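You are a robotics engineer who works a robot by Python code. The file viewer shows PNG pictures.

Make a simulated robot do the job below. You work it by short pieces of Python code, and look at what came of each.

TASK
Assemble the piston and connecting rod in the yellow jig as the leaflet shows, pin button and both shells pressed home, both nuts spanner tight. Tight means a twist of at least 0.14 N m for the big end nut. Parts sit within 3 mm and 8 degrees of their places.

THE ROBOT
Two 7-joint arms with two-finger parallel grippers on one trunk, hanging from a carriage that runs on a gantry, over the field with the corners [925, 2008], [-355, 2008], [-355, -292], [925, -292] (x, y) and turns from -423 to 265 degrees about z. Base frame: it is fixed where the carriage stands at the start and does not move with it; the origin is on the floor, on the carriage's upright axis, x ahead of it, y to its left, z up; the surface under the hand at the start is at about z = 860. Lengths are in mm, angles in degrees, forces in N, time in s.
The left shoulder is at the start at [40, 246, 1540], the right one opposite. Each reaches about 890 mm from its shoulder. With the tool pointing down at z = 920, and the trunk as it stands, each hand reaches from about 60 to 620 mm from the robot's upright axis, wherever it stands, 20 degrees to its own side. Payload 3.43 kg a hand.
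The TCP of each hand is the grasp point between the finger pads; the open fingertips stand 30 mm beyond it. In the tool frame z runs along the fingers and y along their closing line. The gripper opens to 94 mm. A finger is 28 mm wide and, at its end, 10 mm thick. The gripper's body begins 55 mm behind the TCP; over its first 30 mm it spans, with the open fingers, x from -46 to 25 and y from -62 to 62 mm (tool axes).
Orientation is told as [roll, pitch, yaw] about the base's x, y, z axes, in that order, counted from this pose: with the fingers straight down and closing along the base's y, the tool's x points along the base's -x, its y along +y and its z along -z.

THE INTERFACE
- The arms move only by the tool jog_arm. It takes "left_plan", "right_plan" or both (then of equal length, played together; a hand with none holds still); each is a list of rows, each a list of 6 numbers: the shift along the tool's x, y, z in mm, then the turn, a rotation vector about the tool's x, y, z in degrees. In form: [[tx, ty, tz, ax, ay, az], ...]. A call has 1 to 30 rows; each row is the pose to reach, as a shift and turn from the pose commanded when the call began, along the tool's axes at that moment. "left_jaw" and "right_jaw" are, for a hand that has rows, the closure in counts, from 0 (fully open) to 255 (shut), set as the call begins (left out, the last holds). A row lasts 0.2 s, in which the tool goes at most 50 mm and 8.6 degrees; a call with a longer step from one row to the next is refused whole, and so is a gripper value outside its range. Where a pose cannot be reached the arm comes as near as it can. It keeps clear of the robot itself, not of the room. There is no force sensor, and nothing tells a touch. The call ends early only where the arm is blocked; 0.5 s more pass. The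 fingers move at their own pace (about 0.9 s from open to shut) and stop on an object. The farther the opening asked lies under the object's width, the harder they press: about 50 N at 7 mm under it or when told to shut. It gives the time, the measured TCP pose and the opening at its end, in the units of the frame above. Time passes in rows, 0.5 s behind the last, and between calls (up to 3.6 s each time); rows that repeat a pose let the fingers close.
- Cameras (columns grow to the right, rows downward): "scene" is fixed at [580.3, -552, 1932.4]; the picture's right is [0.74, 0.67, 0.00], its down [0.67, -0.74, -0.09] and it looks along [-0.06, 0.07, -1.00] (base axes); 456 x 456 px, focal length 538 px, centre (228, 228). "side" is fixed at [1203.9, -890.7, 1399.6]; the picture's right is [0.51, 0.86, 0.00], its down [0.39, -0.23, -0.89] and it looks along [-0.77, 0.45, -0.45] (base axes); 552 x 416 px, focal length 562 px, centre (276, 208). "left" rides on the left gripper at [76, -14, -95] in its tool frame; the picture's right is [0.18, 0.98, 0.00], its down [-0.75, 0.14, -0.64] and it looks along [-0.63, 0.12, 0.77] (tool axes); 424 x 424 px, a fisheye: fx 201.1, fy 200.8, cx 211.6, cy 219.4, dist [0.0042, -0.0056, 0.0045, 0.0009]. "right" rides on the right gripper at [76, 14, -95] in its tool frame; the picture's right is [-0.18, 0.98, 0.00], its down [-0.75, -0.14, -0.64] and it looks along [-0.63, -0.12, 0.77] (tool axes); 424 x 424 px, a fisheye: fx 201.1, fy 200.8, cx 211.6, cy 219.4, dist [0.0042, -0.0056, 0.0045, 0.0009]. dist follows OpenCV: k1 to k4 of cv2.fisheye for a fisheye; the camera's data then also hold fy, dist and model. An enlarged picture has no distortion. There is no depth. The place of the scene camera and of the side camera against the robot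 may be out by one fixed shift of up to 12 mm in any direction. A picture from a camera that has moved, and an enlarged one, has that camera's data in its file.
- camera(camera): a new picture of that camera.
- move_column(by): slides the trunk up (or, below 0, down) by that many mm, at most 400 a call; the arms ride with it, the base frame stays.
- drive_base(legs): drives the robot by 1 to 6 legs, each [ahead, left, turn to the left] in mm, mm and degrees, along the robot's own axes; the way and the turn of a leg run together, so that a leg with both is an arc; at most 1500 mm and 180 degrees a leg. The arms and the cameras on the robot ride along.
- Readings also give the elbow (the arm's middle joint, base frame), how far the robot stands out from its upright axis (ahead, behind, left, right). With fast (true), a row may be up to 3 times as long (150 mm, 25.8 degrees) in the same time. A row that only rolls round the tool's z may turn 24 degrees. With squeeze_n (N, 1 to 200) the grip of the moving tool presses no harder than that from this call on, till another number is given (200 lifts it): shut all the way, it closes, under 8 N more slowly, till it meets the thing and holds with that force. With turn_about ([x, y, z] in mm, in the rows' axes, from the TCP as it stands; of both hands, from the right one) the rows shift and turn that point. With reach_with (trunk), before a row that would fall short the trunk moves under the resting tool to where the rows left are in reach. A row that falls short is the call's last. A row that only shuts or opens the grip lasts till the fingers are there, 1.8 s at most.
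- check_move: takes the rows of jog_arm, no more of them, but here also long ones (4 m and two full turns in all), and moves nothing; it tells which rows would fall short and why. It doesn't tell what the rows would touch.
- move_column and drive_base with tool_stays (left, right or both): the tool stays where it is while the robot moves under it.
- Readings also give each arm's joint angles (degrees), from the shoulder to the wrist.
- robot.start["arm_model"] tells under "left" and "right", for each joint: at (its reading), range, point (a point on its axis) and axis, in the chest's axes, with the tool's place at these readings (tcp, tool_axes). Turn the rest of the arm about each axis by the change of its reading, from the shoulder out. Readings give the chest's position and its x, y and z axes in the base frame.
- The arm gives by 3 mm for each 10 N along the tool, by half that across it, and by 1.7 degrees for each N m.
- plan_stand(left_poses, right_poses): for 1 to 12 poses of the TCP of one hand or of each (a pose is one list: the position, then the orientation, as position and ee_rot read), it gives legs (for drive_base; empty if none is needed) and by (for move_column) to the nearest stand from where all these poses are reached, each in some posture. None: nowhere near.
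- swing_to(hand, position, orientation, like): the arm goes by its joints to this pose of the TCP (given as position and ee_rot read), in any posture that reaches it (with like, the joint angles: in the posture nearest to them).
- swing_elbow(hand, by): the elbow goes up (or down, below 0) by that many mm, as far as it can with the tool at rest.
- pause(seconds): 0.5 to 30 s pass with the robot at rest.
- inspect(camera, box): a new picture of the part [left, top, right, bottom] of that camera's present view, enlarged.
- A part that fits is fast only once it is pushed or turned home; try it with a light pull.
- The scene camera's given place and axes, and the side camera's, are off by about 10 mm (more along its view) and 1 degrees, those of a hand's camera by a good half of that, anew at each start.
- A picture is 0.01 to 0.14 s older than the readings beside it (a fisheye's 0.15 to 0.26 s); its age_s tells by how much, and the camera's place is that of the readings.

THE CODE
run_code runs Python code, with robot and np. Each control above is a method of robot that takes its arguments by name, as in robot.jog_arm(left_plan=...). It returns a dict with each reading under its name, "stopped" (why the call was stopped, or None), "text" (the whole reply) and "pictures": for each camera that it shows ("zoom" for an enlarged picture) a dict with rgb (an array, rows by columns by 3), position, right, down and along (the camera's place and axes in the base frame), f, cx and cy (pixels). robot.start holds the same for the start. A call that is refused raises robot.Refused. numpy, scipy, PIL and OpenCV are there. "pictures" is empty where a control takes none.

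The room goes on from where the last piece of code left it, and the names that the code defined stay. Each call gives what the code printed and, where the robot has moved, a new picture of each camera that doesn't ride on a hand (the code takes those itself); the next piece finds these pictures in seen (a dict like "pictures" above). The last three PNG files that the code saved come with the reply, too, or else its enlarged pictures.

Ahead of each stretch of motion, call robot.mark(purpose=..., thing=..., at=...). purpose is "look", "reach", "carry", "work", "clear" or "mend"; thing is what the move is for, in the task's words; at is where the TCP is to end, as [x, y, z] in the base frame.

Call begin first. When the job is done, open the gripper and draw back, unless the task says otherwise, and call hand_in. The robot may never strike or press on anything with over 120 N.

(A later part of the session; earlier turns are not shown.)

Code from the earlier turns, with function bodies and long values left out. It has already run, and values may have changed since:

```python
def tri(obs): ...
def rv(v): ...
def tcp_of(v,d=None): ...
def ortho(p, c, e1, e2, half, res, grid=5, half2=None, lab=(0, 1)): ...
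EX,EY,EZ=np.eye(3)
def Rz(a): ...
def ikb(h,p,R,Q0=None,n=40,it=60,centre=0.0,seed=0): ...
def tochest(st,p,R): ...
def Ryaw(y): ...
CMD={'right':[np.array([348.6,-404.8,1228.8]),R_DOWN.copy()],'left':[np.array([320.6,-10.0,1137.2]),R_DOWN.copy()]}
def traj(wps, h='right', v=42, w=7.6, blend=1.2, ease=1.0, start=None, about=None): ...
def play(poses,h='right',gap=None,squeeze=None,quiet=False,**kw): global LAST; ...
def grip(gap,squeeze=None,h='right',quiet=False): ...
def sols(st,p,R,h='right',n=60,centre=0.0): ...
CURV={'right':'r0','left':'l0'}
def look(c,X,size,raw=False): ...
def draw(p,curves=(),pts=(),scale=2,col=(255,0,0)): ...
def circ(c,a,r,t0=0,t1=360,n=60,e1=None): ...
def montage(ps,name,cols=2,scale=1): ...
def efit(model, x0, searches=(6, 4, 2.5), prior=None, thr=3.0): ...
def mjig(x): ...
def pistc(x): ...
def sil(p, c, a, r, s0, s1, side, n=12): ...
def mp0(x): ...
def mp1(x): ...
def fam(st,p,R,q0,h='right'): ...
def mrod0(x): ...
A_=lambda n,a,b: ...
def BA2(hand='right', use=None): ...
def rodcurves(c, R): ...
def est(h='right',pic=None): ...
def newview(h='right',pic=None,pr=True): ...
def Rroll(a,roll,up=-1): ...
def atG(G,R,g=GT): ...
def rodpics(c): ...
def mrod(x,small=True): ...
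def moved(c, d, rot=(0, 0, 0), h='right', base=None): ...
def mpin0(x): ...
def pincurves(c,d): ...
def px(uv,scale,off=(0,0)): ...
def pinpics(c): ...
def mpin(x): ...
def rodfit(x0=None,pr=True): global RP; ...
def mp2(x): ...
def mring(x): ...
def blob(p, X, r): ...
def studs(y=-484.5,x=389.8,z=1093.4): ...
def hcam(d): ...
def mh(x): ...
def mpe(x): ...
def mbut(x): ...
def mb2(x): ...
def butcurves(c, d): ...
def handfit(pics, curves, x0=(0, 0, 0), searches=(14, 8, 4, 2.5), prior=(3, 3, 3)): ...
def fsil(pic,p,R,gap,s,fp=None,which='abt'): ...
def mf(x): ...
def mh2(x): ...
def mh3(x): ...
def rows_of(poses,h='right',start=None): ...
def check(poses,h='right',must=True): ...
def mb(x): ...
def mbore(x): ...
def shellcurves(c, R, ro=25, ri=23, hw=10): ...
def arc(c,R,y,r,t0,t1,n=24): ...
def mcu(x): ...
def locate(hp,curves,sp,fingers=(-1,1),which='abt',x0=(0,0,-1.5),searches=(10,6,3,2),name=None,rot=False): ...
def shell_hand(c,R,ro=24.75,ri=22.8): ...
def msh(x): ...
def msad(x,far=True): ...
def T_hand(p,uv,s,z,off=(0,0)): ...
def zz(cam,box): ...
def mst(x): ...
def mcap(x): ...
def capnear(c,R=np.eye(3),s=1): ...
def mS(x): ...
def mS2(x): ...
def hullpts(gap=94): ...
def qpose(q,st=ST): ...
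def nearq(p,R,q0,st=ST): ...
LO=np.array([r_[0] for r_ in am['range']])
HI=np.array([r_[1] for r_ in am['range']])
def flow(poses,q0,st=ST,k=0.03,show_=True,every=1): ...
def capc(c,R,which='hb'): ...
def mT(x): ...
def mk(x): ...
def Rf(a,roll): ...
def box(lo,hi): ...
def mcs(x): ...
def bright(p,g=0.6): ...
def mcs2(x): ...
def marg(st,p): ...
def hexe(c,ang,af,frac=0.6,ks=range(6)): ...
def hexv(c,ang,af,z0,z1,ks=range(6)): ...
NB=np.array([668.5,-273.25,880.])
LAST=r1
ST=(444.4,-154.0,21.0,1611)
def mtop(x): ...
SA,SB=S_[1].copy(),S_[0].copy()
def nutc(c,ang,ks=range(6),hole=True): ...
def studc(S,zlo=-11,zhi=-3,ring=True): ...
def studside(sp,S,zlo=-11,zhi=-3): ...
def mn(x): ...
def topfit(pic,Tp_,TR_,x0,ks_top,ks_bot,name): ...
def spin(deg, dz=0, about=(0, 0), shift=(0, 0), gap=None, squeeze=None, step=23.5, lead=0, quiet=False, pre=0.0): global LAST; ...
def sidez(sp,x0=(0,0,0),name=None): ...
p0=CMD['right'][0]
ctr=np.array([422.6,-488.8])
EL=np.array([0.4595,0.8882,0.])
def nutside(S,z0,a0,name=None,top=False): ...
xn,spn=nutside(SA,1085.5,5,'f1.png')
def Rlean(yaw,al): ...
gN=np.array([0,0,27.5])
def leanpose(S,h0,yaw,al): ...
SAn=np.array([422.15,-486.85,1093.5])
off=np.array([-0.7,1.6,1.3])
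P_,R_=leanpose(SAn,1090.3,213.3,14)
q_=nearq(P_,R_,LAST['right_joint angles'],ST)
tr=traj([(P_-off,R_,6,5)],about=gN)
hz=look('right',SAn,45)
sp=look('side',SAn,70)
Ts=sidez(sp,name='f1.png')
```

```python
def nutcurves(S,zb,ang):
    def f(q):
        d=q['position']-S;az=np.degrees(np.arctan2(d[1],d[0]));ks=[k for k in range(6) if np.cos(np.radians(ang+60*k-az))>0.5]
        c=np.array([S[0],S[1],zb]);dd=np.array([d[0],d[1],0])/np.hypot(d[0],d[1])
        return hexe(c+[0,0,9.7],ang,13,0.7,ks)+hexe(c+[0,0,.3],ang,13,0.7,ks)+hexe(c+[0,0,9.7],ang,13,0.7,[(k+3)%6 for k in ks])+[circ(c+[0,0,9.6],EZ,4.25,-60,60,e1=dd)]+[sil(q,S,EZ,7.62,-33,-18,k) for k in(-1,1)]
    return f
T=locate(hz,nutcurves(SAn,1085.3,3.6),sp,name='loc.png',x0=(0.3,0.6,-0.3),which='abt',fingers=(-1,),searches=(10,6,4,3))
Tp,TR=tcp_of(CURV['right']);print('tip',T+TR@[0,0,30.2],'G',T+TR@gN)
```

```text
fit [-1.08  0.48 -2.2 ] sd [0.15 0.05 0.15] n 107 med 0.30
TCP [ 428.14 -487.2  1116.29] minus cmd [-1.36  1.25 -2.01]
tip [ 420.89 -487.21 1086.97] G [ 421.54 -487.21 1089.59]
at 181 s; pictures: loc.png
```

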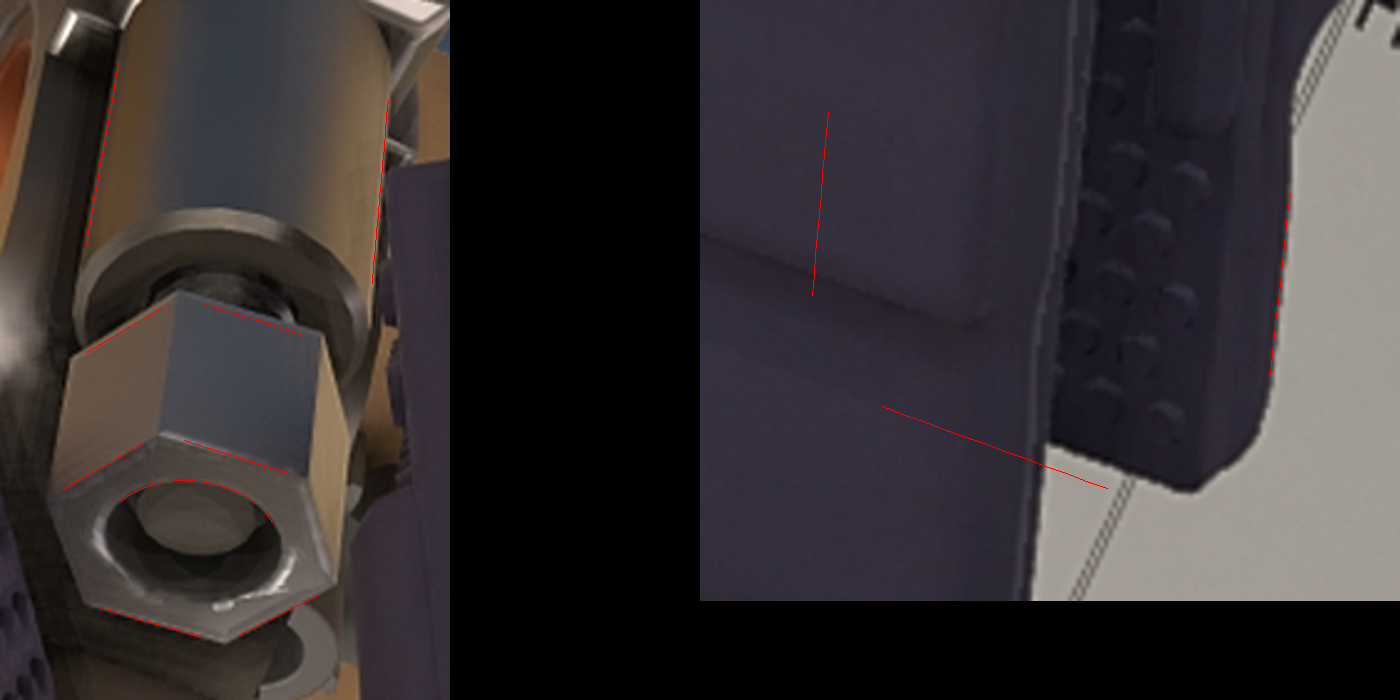

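```python
p0,R0_=CMD['right']
play([(p0+[0.3,0,1.7],R0_)],quiet=True)
robot.mark(purpose='work',thing='first nut',at=[429,-486.8,1118.5])
grip(10.8,30)
spin(270,dz=1.5,pre=0.5)
hp=newview();hz=look('right',SAn,45);sp=look('side',SAn,70)
Ts=sidez(sp);print(Ts,Ts-CMD['right'][0],'tip',Ts+tcp_of(CURV['right'])[1]@[0,0,30.2])
montage([bright(hz,.8),bright(sp,.8)],'v.png',2,1.7)
```

```text
t 182.4 stop None cmd [ 429.8  -488.45 1120.  ] read-cmd [0.4  3.25 0.5 ] fk-cmd [0.24 2.19 1.59] rot [ 0.18 -0.08  0.28] gap 13.1
   q [-25.9, 81.5, -91.8, 131.9, 20.4, -43.4, -118.5] elbow [653.3, -690.6, 1541.2] chest [444.1, -153.8, 1613.0]
t 185.4 stop None cmd [ 429.44 -488.45 1118.55] read-cmd [-0.14  1.75  0.35] fk-cmd [0.69 1.65 1.03] rot [ 0.2  -0.19  0.15] gap 13.0
   q [-34.4, 81.5, -83.0, 132.0, 20.1, -43.2, 150.5] elbow [651.1, -694.9, 1540.6] chest [444.0, -153.8, 1610.2]
   allow [20.0, -320.0]
r68 est [ 429.8  -486.89 1118.9 ] est-cmd [0.36 1.56 0.35] [ 0.22 -0.21  0.15]
fit [0.38 0.49] sd [0.09 0.16] n 30 med 0.13
[ 429.97 -486.56 1119.39] [0.53 1.89 0.84] tip [ 422.78 -486.46 1090.06]
at 185 s; pictures: scene, side, v.png
```

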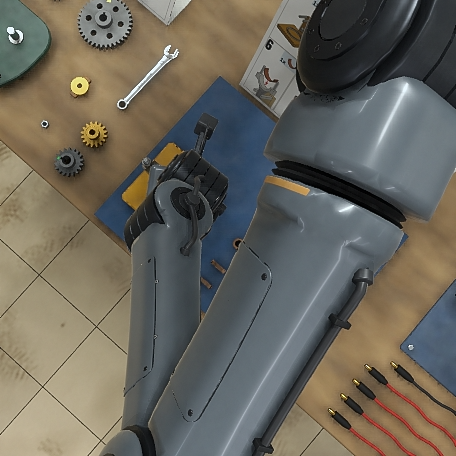

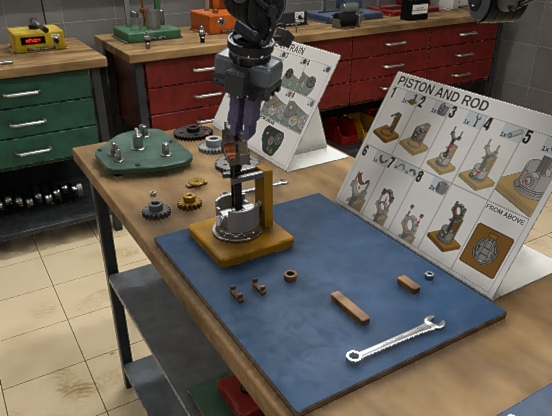

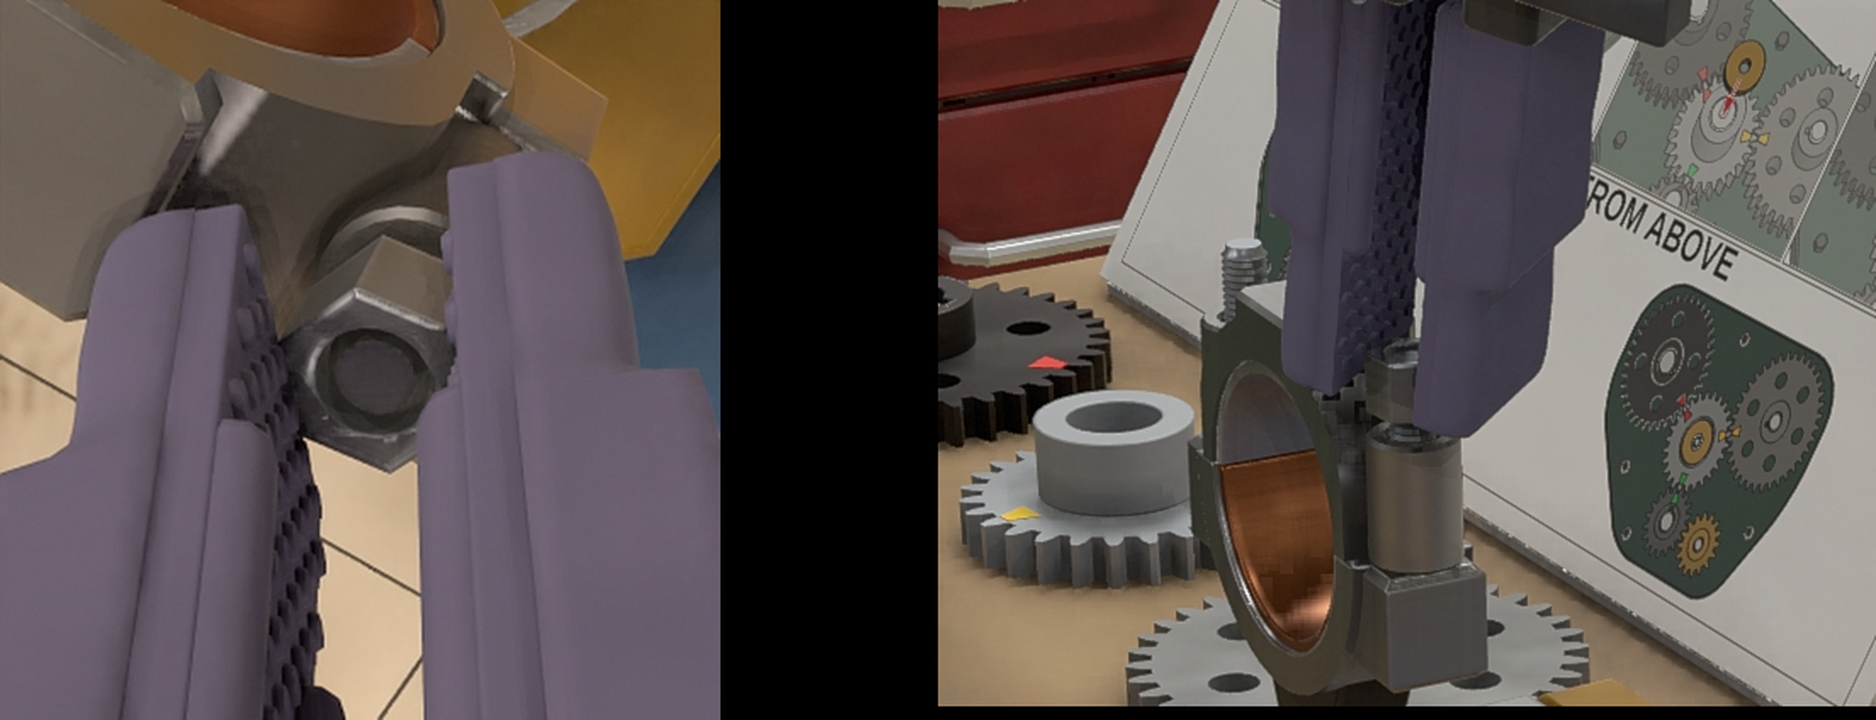

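```python
def nutview(S,name=None,z=1086):
    sp=look('side',[S[0],S[1],z],40);im=ortho(bright(sp,.6),[S[0],S[1],z],EL,EZ,14,0.035,grid=1)
    if name: im.save(name)
    return im
a=ortho(bright(spn,.6),[SA[0],SA[1],1086],EL,EZ,14,0.035,grid=1);b=nutview(SA)
montage([a,b],'v.png',2)
```

```text
at 185 s; pictures: v.png
```

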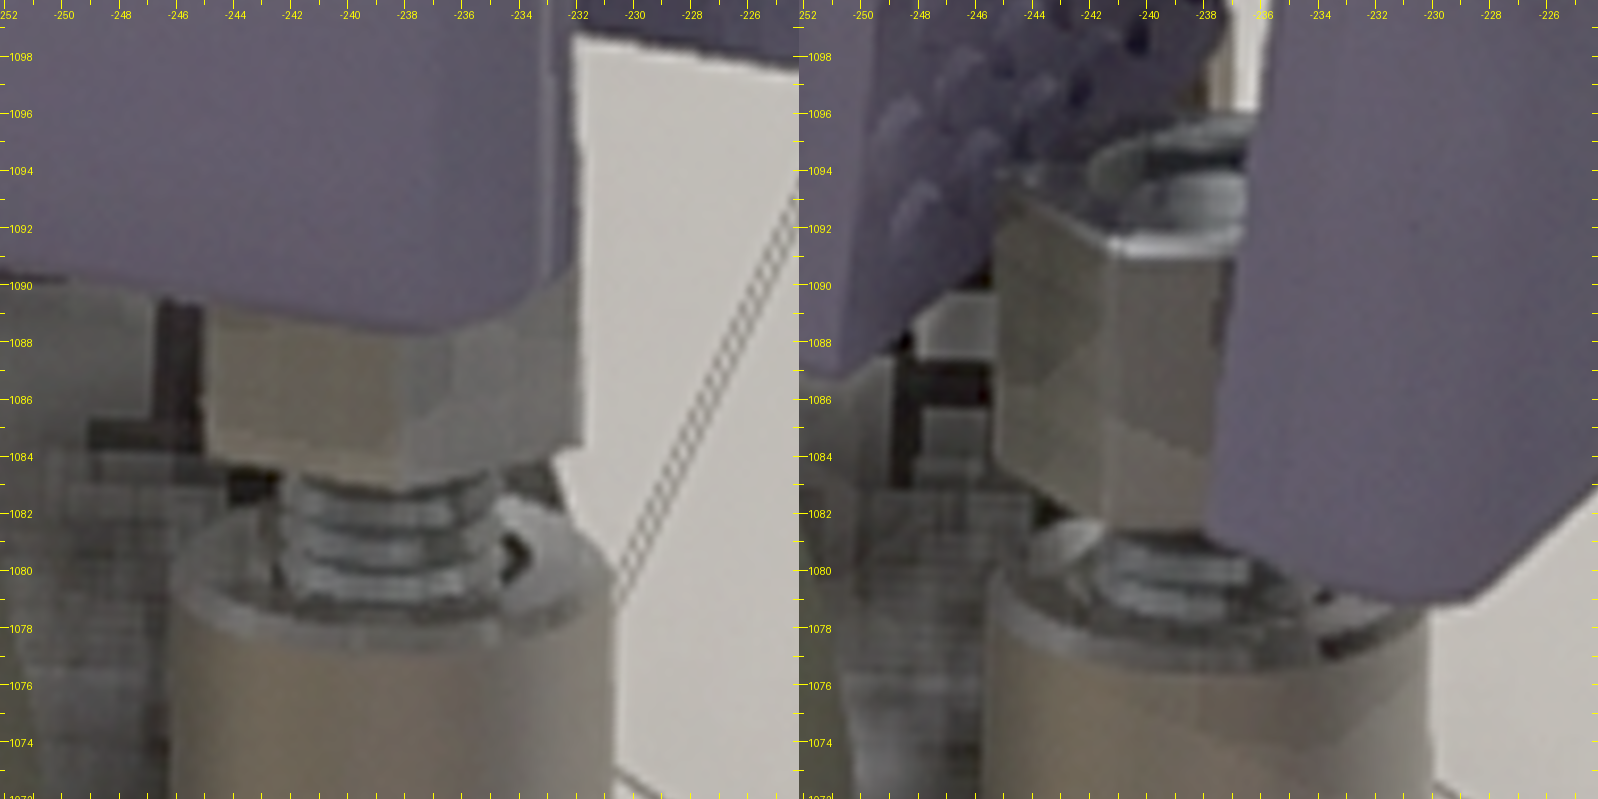

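```python
def stroke(back=300,fwd=300,rise=0.,dz=1.1,shift=(0,0),g=10.8):
    grip(19.5,quiet=True);spin(-back,dz=-rise,shift=shift,quiet=True);grip(g,quiet=True);g0=LAST['right_finger_gap'];spin(fwd,dz=dz);print('gap at start',g0)
stroke(shift=(-0.4,0))
hp=newview();sp=look('side',SAn,70);Ts=sidez(sp);print(Ts,Ts-CMD['right'][0],'tip',Ts+tcp_of(CURV['right'])[1]@[0,0,30.2])
a=b;b=nutview(SA);montage([a,b],'v.png',2)
```

```text
t 193.5 stop None cmd [ 428.8  -488.45 1117.57] read-cmd [0.3  3.75 1.63] fk-cmd [0.07 3.45 1.57] rot [ 0.19 -0.55 -0.19] gap 13.1
   q [-34.8, 80.7, -82.9, 131.3, 20.8, -43.1, 150.2] elbow [643.0, -693.8, 1543.1] chest [445.1, -152.5, 1613.1]
   allow [20.0, -320.0]
gap at start 13.3
r69 est [ 429.08 -485.39 1119.  ] est-cmd [0.28 3.06 1.42] [ 0.2  -0.51 -0.21]
fit [-0.88 -0.13] sd [0.08 0.14] n 31 med 0.11
[ 428.68 -486.18 1118.87] [-0.12  2.27  1.29] tip [ 421.63 -486.05 1089.5 ]
at 193 s; pictures: scene, side, v.png
```

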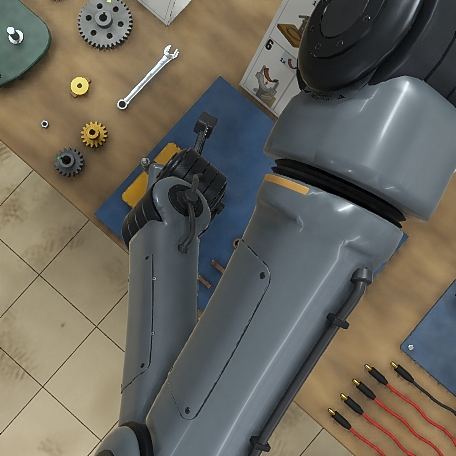

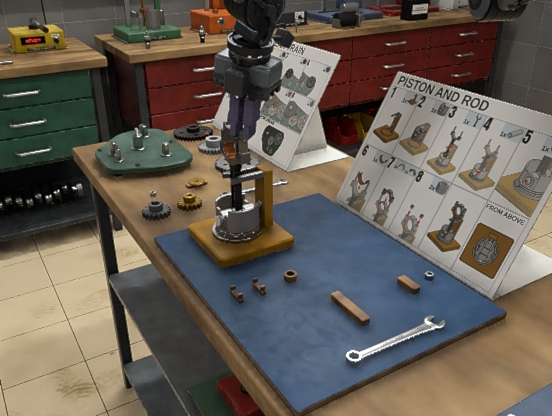

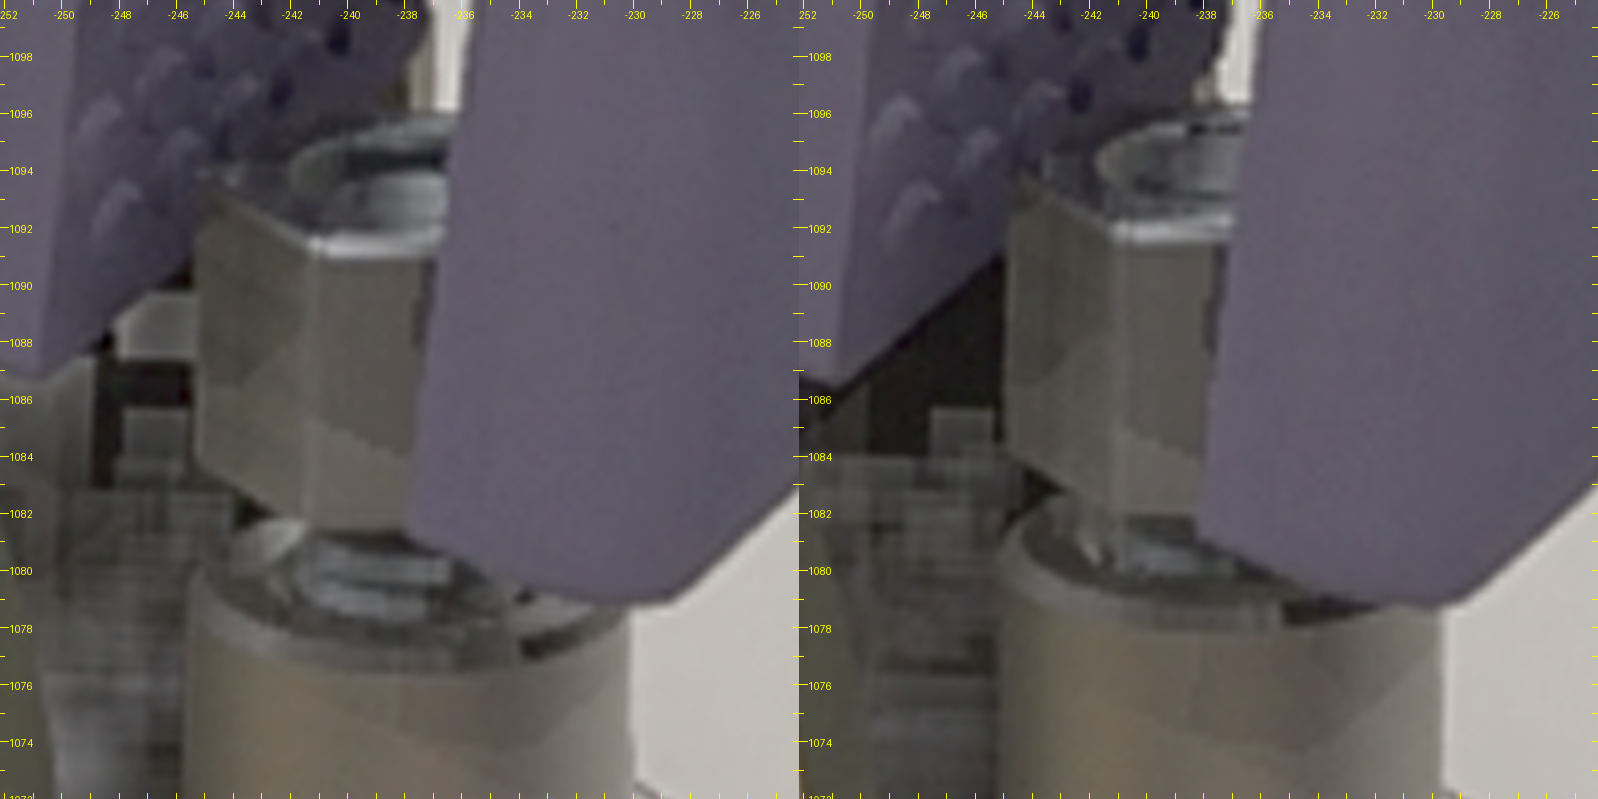

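```python
a=look('side',(388.6,-486,1060),130);b_=look('side',(388.6,-486,930),150);c=look('scene',(360,-486,1085),70);hz=look('right',SAn-[0,0,10],90)
montage([draw(a,[],[SB,[388.54+14,-496.3,1092.7],[388.54-14,-496.3,1092.7]],1.6),draw(b_,[circ([389.3,-486,890],EZ,43)],[],1.6),draw(c,[],[SB],1.6),draw(hz,[],[],1.6)],'v.png',2)
try:
    X=SB+[-2,0,0];u1=blob(a,X,2.9);u2=blob(c,X,2.9);print(tri([(a,u1),(c,u2)]))
except Exception as e: print(e)
```

```text
(array([ 354.45, -484.4 , 1093.4 ]), [0.424790100900899, 0.4247901009009121])
at 193 s; pictures: v.png
```

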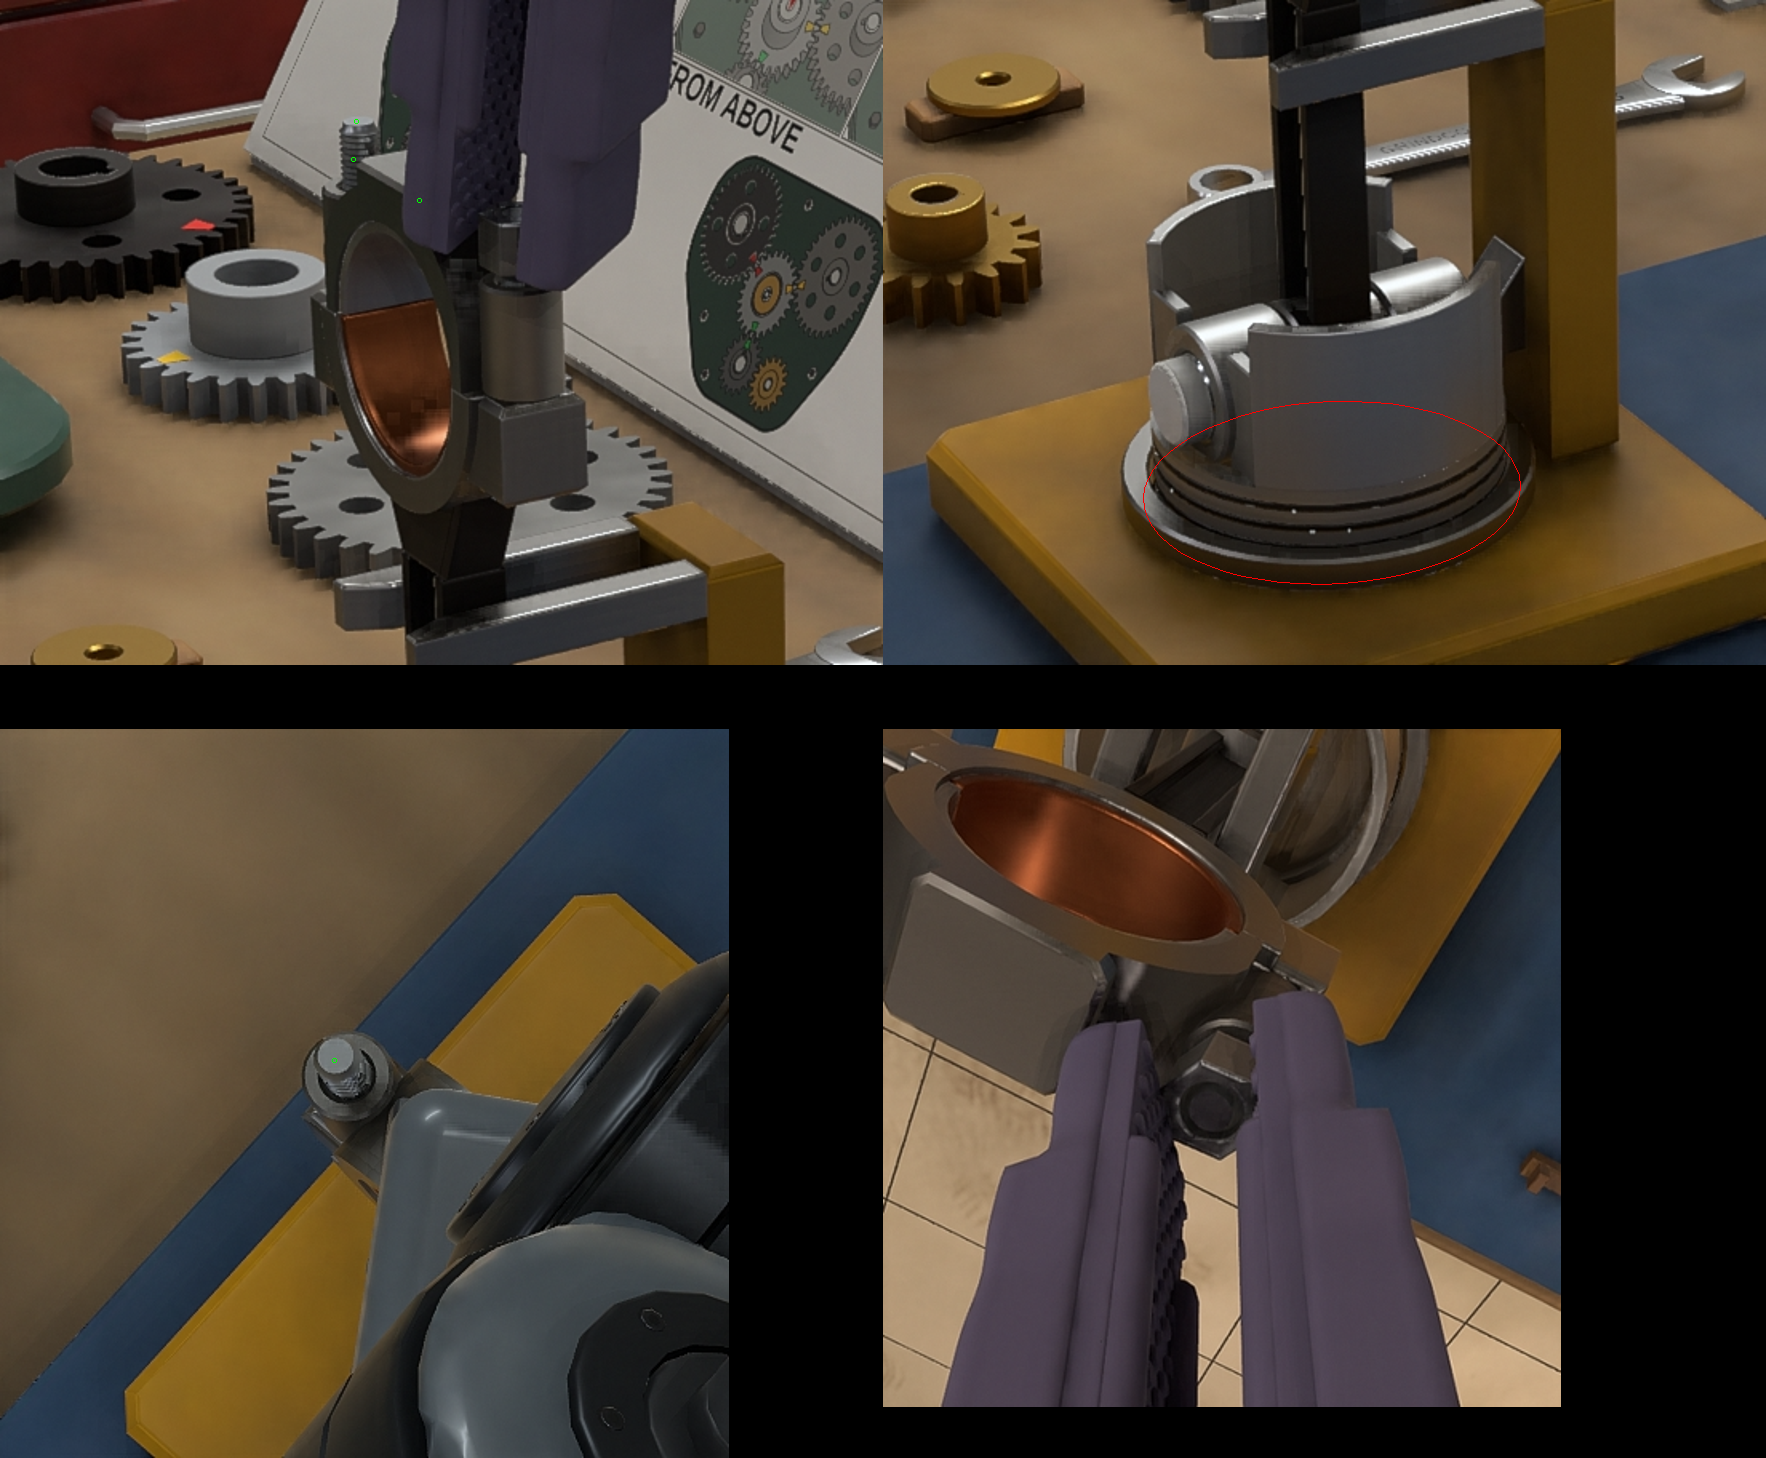

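```python
stroke(rise=0.3,dz=1.3,shift=(0.4,-0.5))
hp=newview();sp=look('side',SAn,70);Ts=sidez(sp);print(Ts,Ts-CMD['right'][0],'tip',Ts+tcp_of(CURV['right'])[1]@[0,0,30.2])
a=b;b=nutview(SA);montage([a,b],'v.png',2)
```

```text
t 201.8 stop None cmd [ 428.93 -488.95 1116.51] read-cmd [2.57 0.25 1.39] fk-cmd [1.07 2.02 2.46] rot [ 0.22 -0.41  0.13] gap 12.9
   q [-37.1, 81.2, -80.5, 131.6, 20.6, -43.0, 149.9] elbow [647.7, -694.9, 1543.7] chest [444.7, -152.2, 1611.0]
   allow [20.0, -320.0]
gap at start 13.4
r70 est [ 430.65 -487.65 1118.42] est-cmd [1.72 1.3  1.91] [ 0.13 -0.49  0.09]
fit [-0.63 -0.46] sd [0.09 0.16] n 32 med 0.22
[ 430.36 -488.21 1117.96] [1.43 0.74 1.45] tip [ 423.31 -488.16 1088.6 ]
at 202 s; pictures: scene, side, v.png
```

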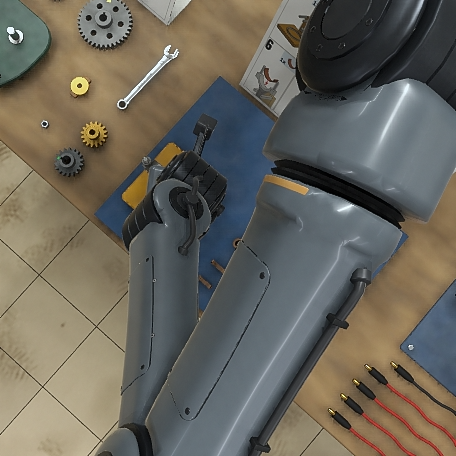

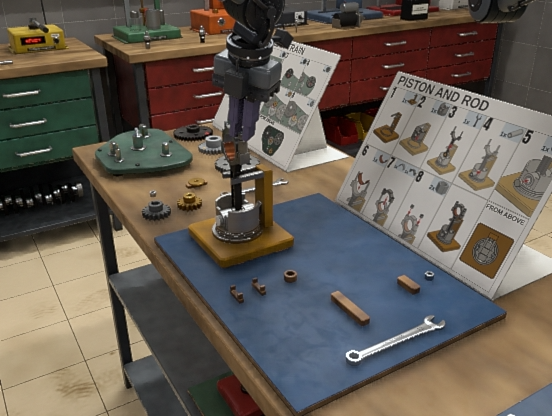

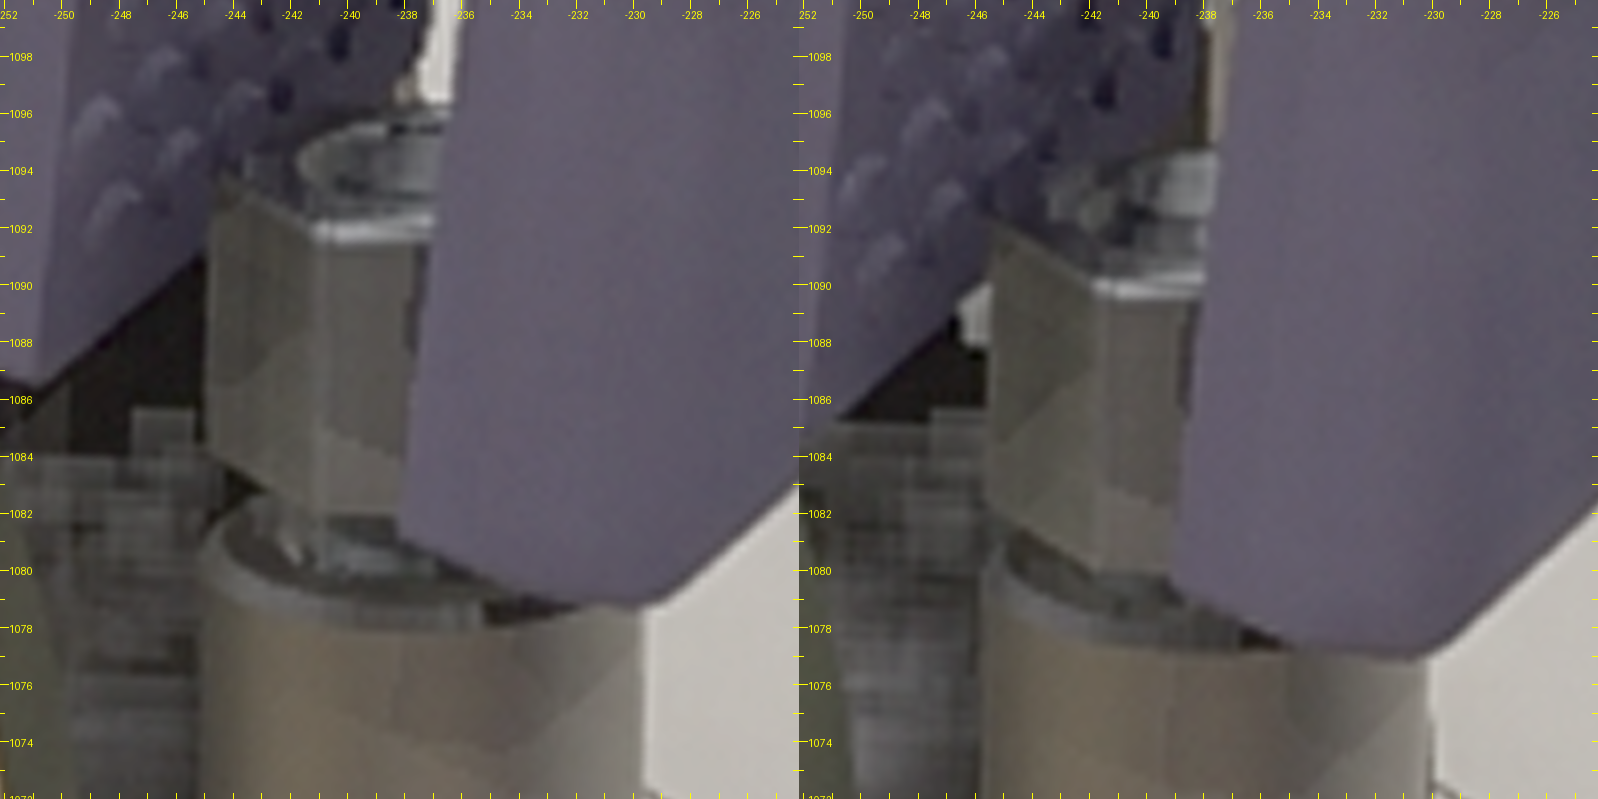

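```python
def back_lean(back,dal,rise=0.,shift=(0,0)):
    p0,R0=CMD['right'];tp_=np.array([0,0,30.2]);c=p0+R0@tp_;n=int(np.ceil(back/23.5+1));w_=np.r_[0.5,np.ones(n-2),0.5];f=np.cumsum(w_)/w_.sum();ps=[]
    for k in f:
        R=rv([0,dal*k,0])@R0@Rz(-back*k);ps.append((c+np.array([shift[0],shift[1],rise])*k-R@tp_,R))
    return play(ps,quiet=True,fast=True)
grip(19.5,quiet=True);back_lean(240,3,rise=0.3,shift=(0,0.2));grip(10.8,quiet=True);print(LAST['right_finger_gap']);spin(240,dz=0.85)
hp=newview();sp=look('side',SAn,70);Ts=sidez(sp);print(Ts,Ts-CMD['right'][0],'tip',Ts+tcp_of(CURV['right'])[1]@[0,0,30.2])
a=b;b=nutview(SA);montage([a,b],'v.png',2)
```

```text
12.7
t 209.2 stop None cmd [ 430.21 -488.75 1115.57] read-cmd [0.79 3.15 0.83] fk-cmd [-0.09  2.83  1.19] rot [ 0.25 -0.47 -0.02] gap 13.1
   q [-33.2, 82.4, -80.5, 131.8, 11.1, -42.4, 157.2] elbow [654.0, -690.8, 1543.0] chest [444.1, -152.9, 1609.4]
   allow [10.0, -330.0]
r71 est [ 430.32 -485.98 1117.07] est-cmd [0.11 2.77 1.49] [ 0.26 -0.46 -0.05]
fit [-0.69 -0.7 ] sd [0.1  0.16] n 30 med 0.14
[ 430.01 -486.59 1116.36] [-0.2   2.16  0.79] tip [ 421.41 -486.45 1087.41]
at 209 s; pictures: scene, side, v.png
```

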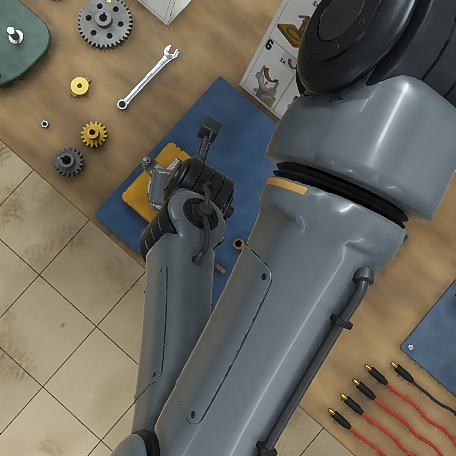

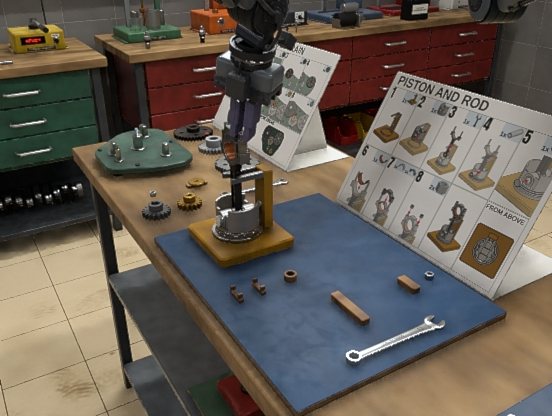

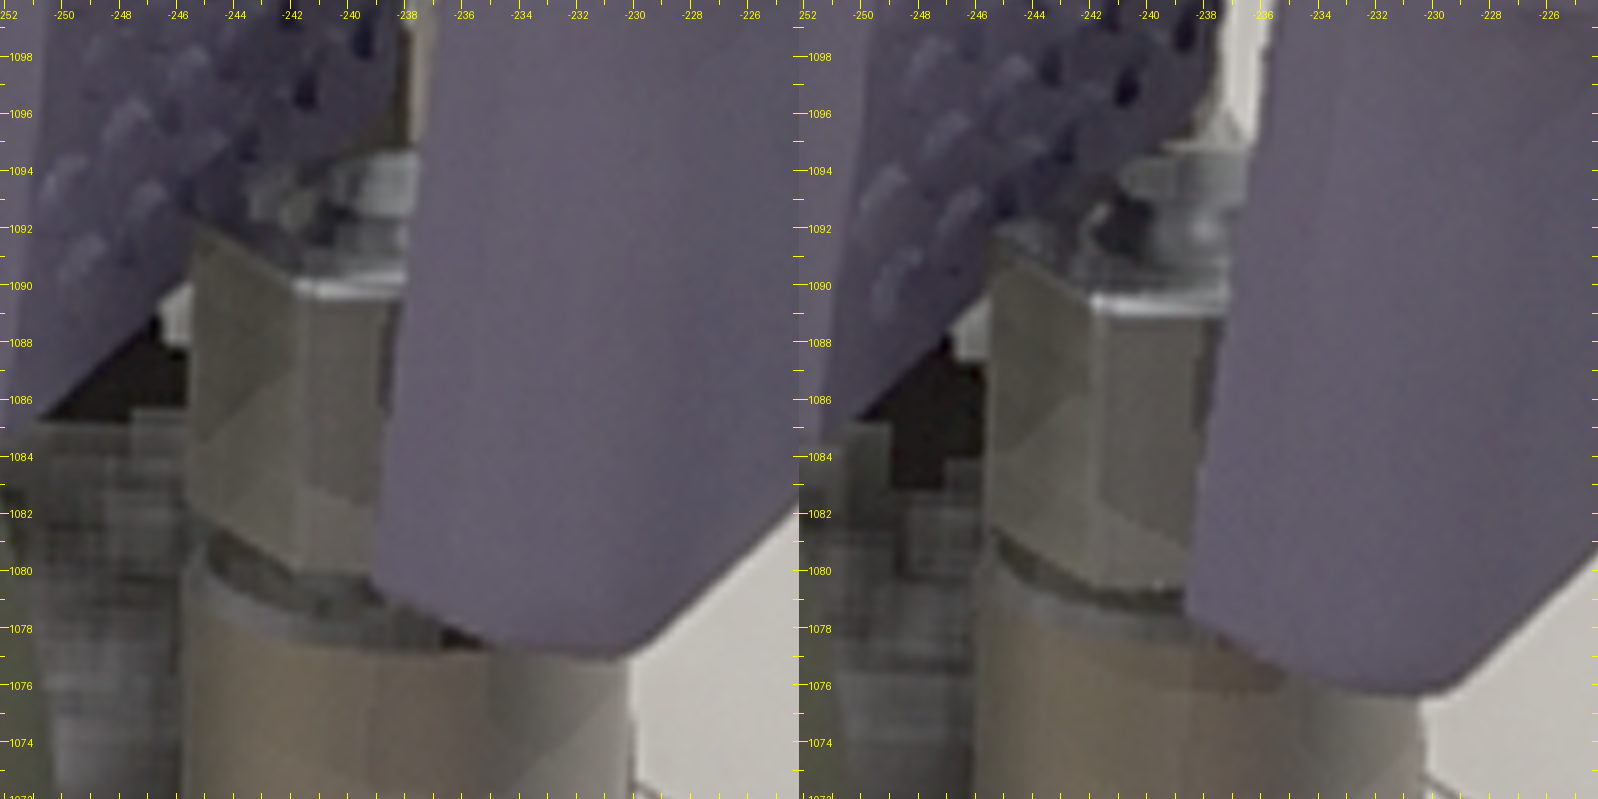

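```python
stroke(back=180,fwd=150,rise=0.4,dz=0.5,shift=(0.5,-0.3))
hp=newview();sp=look('side',SAn,70)
a=b;b=nutview(SA);montage([a,b],'v.png',2)
hz=look('right',SAn,45);bright(hz,.8)
P1=CMD['right'][0].copy();R1=CMD['right'][1].copy()
for y_ in(111,171,231):
    print(y_,nearq(NB+[0,0,24],Ryaw(y_),[17,41,-90,91,-24,-47,-50],ST))
for al in(0,-14,-17):
    P_,R_=leanpose(SB,1089,180,al);print(al,P_);_=sols(ST,P_,R_,n=30,centre=0.1)
```

```text
t 215.0 stop None cmd [ 430.64 -489.05 1115.34] read-cmd [-0.14  1.25  1.36] fk-cmd [0.14 2.88 0.66] rot [ 0.25 -0.4   0.13] gap 12.9
   q [-34.7, 82.4, -78.5, 131.7, 10.2, -42.3, 127.4] elbow [655.1, -694.7, 1542.7] chest [444.1, -152.9, 1609.4]
   allow [40.0, -300.0]
gap at start 13.4
r72 est [ 430.6  -486.85 1116.23] est-cmd [-0.04  2.2   0.89] [ 0.29 -0.35  0.15]
111 [ -0.62  38.55 -65.41  90.13 -23.66 -51.57  -0.69]
171 [ 14.84  40.33 -86.46  89.95 -25.79 -47.42 -43.24]
231 [  29.88   37.84 -107.5    89.97  -25.61  -43.18  -87.35]
0 [ 354.63 -485.78 1119.2 ]
[  14  -23  147  120   61 -102   -1] m 0 elbow [ 578 -244 1295]
[ -44   62  -97  120   68  -35 -119] m 16 elbow [ 547 -682 1478]
[ 131  118   89  120   66  -34 -120] m 18 elbow [ 538 -685 1487]
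[ 116  120  108  121   59  -31 -123] m 23 elbow [ 511 -691 1517]
[ 108  122  118  121   55  -29 -125] m 23 elbow [ 493 -692 1535]
-14 [ 347.98 -485.78 1118.3 ]
[ -55   51  -88  110   81  -21 -127] m 3 elbow [ 477 -668 1477]
[ 108  131  115  111   69  -15 -131] m 15 elbow [ 441 -672 1524]
-17 [ 346.59 -485.78 1117.88]
[ -58   49  -85  107   82  -18 -128] m 2 elbow [ 462 -664 1479]
[ 107  134  116  109   70  -12 -132] m 13 elbow [ 427 -666 1525]
at 215 s; pictures: scene, side, v.png
```

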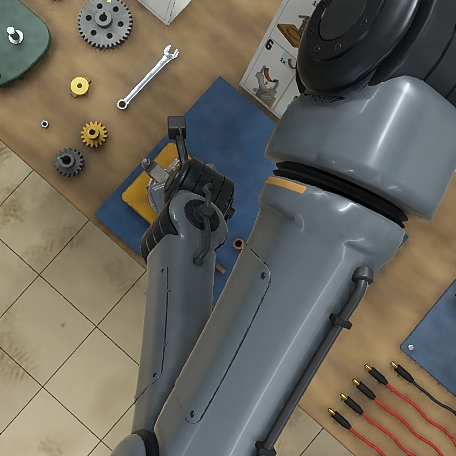

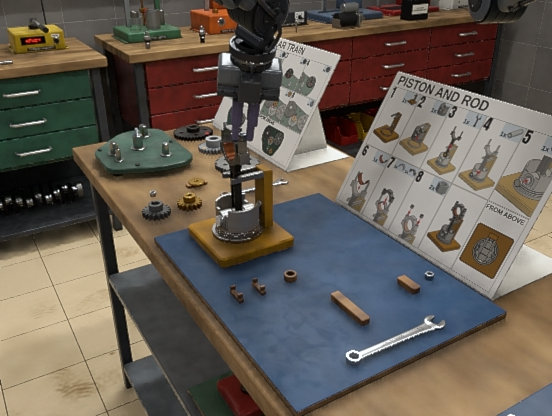

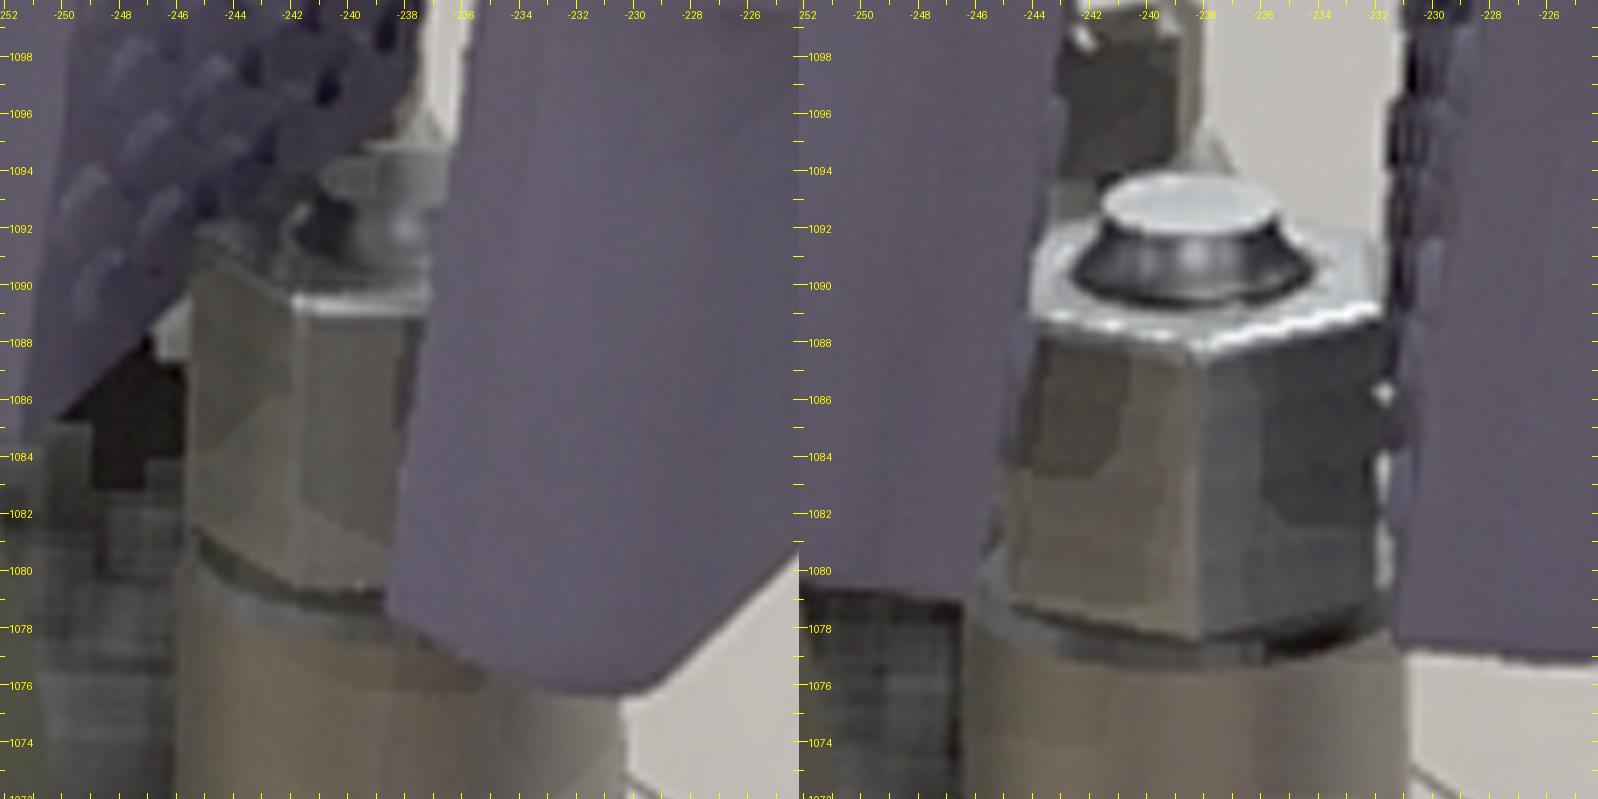

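```python
def famm(st,P_,R_,q0=(-40,65,-90,120,60,-35,0)):
    rng=np.random.default_rng(1);Q0=np.array(q0)+rng.normal(0,14,(24,7))*[1,1,1.5,1,1,1,0]
    Q,m,P=ikb('right',*tochest(st,P_,R_),Q0=Q0,centre=0.15)
    if not len(Q): return -9,None
    mm=np.minimum(Q-LO,HI-Q)[:,:6].min(1);mm[Q[:,0]>70]=-9;i=mm.argmax();return mm[i],Q[i]
PB=[leanpose(SB,1088,100,-17),leanpose(SB,1107,100,0),(np.array([355,-550,1113.]),Ryaw(100)),(np.array([295,-486,1113.]),Ryaw(100)),(np.array([355,-421,1113.]),Ryaw(100)),(np.array([422,-421,1113.]),Ryaw(100)),(np.array([487,-486,1113.]),Ryaw(100)),(np.array([422,-550,1113.]),Ryaw(100)),(np.array([761,-420,902.]),Ryaw(100))]
for st in [(444,-154,21,1611),(444,-154,21,1628),(444,-154,21,1570),(444,-154,10,1611),(444,-154,0,1611),(444,-154,-10,1611),(444,-154,35,1611),(380,-154,21,1611),(380,-100,21,1611),(320,-100,21,1611),(444,-90,21,1611),(444,-60,0,1611),(400,-60,10,1611),(444,-154,-20,1611),(500,-100,-20,1611)]:
    rs=[famm(st,*p) for p in PB];print(st,[round(r_[0]) for r_ in rs],np.round(rs[0][1]) if rs[0][1] is not None else None)
```

```text
(444, -154, 21, 1611) [3, 12, 20, 12, 12, 15, 13, 23, 59] [-58.  49. -84. 107.  81. -18. -48.]
(444, -154, 21, 1628) [4, 15, 23, 15, 15, 18, 15, 25, 61] [-57.  48. -84. 104.  80. -19. -46.]
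(444, -154, 21, 1570) [-9, 6, 14, 7, 6, 8, 6, 16, 50] None
(444, -154, 10, 1611) [6, 15, 23, 18, 17, 11, 9, 17, 51] [-51.  61. -89. 115.  78. -21. -54.]
(444, -154, 0, 1611) [13, 10, 17, 20, 12, 8, 8, 13, 45] [-41.  70. -93. 122.  71. -23. -57.]
(444, -154, -10, 1611) [17, 6, 14, 15, 9, 6, 9, 12, 42] [ -25.   79. -101.  127.   62.  -26.  -59.]
(444, -154, 35, 1611) [0, 7, 12, 8, 9, 12, 19, 17, 56] [-65.  34. -81.  96.  84. -15. -39.]
(380, -154, 21, 1611) [5, 14, 23, 17, 15, 10, 10, 18, 54] [-54.  57. -84. 117.  79. -23. -49.]
(380, -100, 21, 1611) [5, 18, 29, 20, 17, 12, 14, 24, 58] [-51.  63. -90. 112.  79. -21. -38.]
(320, -100, 21, 1611) [9, 13, 24, 22, 12, 9, 14, 21, 53] [-43.  71. -92. 119.  75. -26. -36.]
(444, -90, 21, 1611) [3, 16, 23, 15, 16, 18, 18, 30, 62] [-57.  55. -89. 102.  81. -17. -36.]
(444, -60, 0, 1611) [18, 16, 27, 26, 15, 11, 15, 23, 48] [ -34.   82. -100.  115.   66.  -17.  -40.]
(400, -60, 10, 1611) [12, 17, 28, 27, 16, 12, 16, 24, 52] [-39.  76. -98. 114.  72. -19. -35.]
(444, -154, -20, 1611) [13, 4, 13, 11, 7, 6, 12, 13, 40] [ -11.   86. -102.  131.   46.  -29.  -59.]
(500, -100, -20, 1611) [21, 10, 20, 19, 10, 8, 12, 18, 41] [-26.  91. -93. 123.  47. -17. -52.]
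at 215 s; pictures: none, as the robot has not moved
```

```python
Rs2=Rlean(180,-14);Rp2=Rz(171.2-180)@Rs2
ch=np.array([444.3,-153.3,0]);newc=np.array([444.3,-60.,0]);dH=-21.
Pn2=NB+[0,0,-5]-Rp2@[0,0,30.2]+[0,-6,70]          # above the pick pose, in the new stand
Ppre=ch+Rz(-dH)@(Pn2-newc);Rpre=Rz(-dH)@Rp2;print(Ppre)
p0,R0_=CMD['right'];y0=-26.7
wp=[(p0-R0_[:,2]*14,R0_,14),(p0+[22,8,24],Rlean(y0+18,14),30,14),(np.array([560,-400,1100.]),Rlean(y0+110,4),45,15),(np.array([690,-300,1000.]),Rlean(y0+195,-10),45,15),(Ppre,Rpre,36,15)]
tr=traj(wp);print(len(tr));_=flow(tr,LAST['right_joint angles'],every=2);check(tr)
grip(24,quiet=True)
robot.mark(purpose='reach',thing='second nut',at=[float(v) for v in Pn2-[0,-6,70]])
r0=play(tr,fast=True)
print(r0['robot x, y, heading'],r0['chest axes'])
montage([robot.camera(camera='side')['pictures']['side'],look('side',(388,-486,1075),90)],'v.png',2,1.6)
```

```text
[ 725.04 -279.19  974.3 ]
17
[ 440 -486 1132] [-20  58 -23 131 -84 -37 172] dq 6 err 38.5 tips z 1093 y -427 body 1167
[ 472 -467 1132] [ 11  61 -54 130 -84 -35 159] dq 12 err 0.1 tips z 1099 y -407 body 1176
[ 507 -440 1120] [ 23  57 -63 125 -84 -37 131] dq 15 err 0.0 tips z 1084 y -386 body 1163
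[ 541 -414 1107] [ 29  53 -68 119 -81 -38  99] dq 17 err 0.0 tips z 1071 y -379 body 1154
[ 581 -384 1084] [ 35  48 -73 110 -77 -40  66] dq 16 err 0.0 tips z 1051 y -363 body 1135
[ 627 -349 1049] [ 41  41 -81  97 -69 -42  31] dq 18 err 0.0 tips z 1017 y -304 body 1099
[ 672 -314 1014] [ 47  34 -91  86 -56 -40  -5] dq 18 err 0.0 tips z 980 y -255 body 1059
[ 716 -285  981] [  53   28 -103   74  -42  -33  -37] dq 16 err 0.0 tips z 948 y -224 body 1024
[ 725 -279  974] [  53   26 -105   71  -39  -31  -44] dq 7 err 0.0 tips z 942 y -218 body 1017
every row is in reach
t 219.4 stop None cmd [ 725.04 -279.19  974.3 ] read-cmd [-1.14  4.69  1.8 ] fk-cmd [-2.27  3.53  2.2 ] rot [-0.04  0.2   0.1 ] gap 24.0
   q [27.9, 49.2, -102.4, 105.7, -9.2, -56.9, -65.9] elbow [752.9, -548.1, 1394.9] chest [444.0, -153.8, 1613.0]
[445.5, -154.2, 21.2] [[0.9335, 0.3587, 0.0], [-0.3587, 0.9335, 0.0], [0.0001, 0.0, 1.0]]
at 219 s; pictures: scene, side, v.png
```

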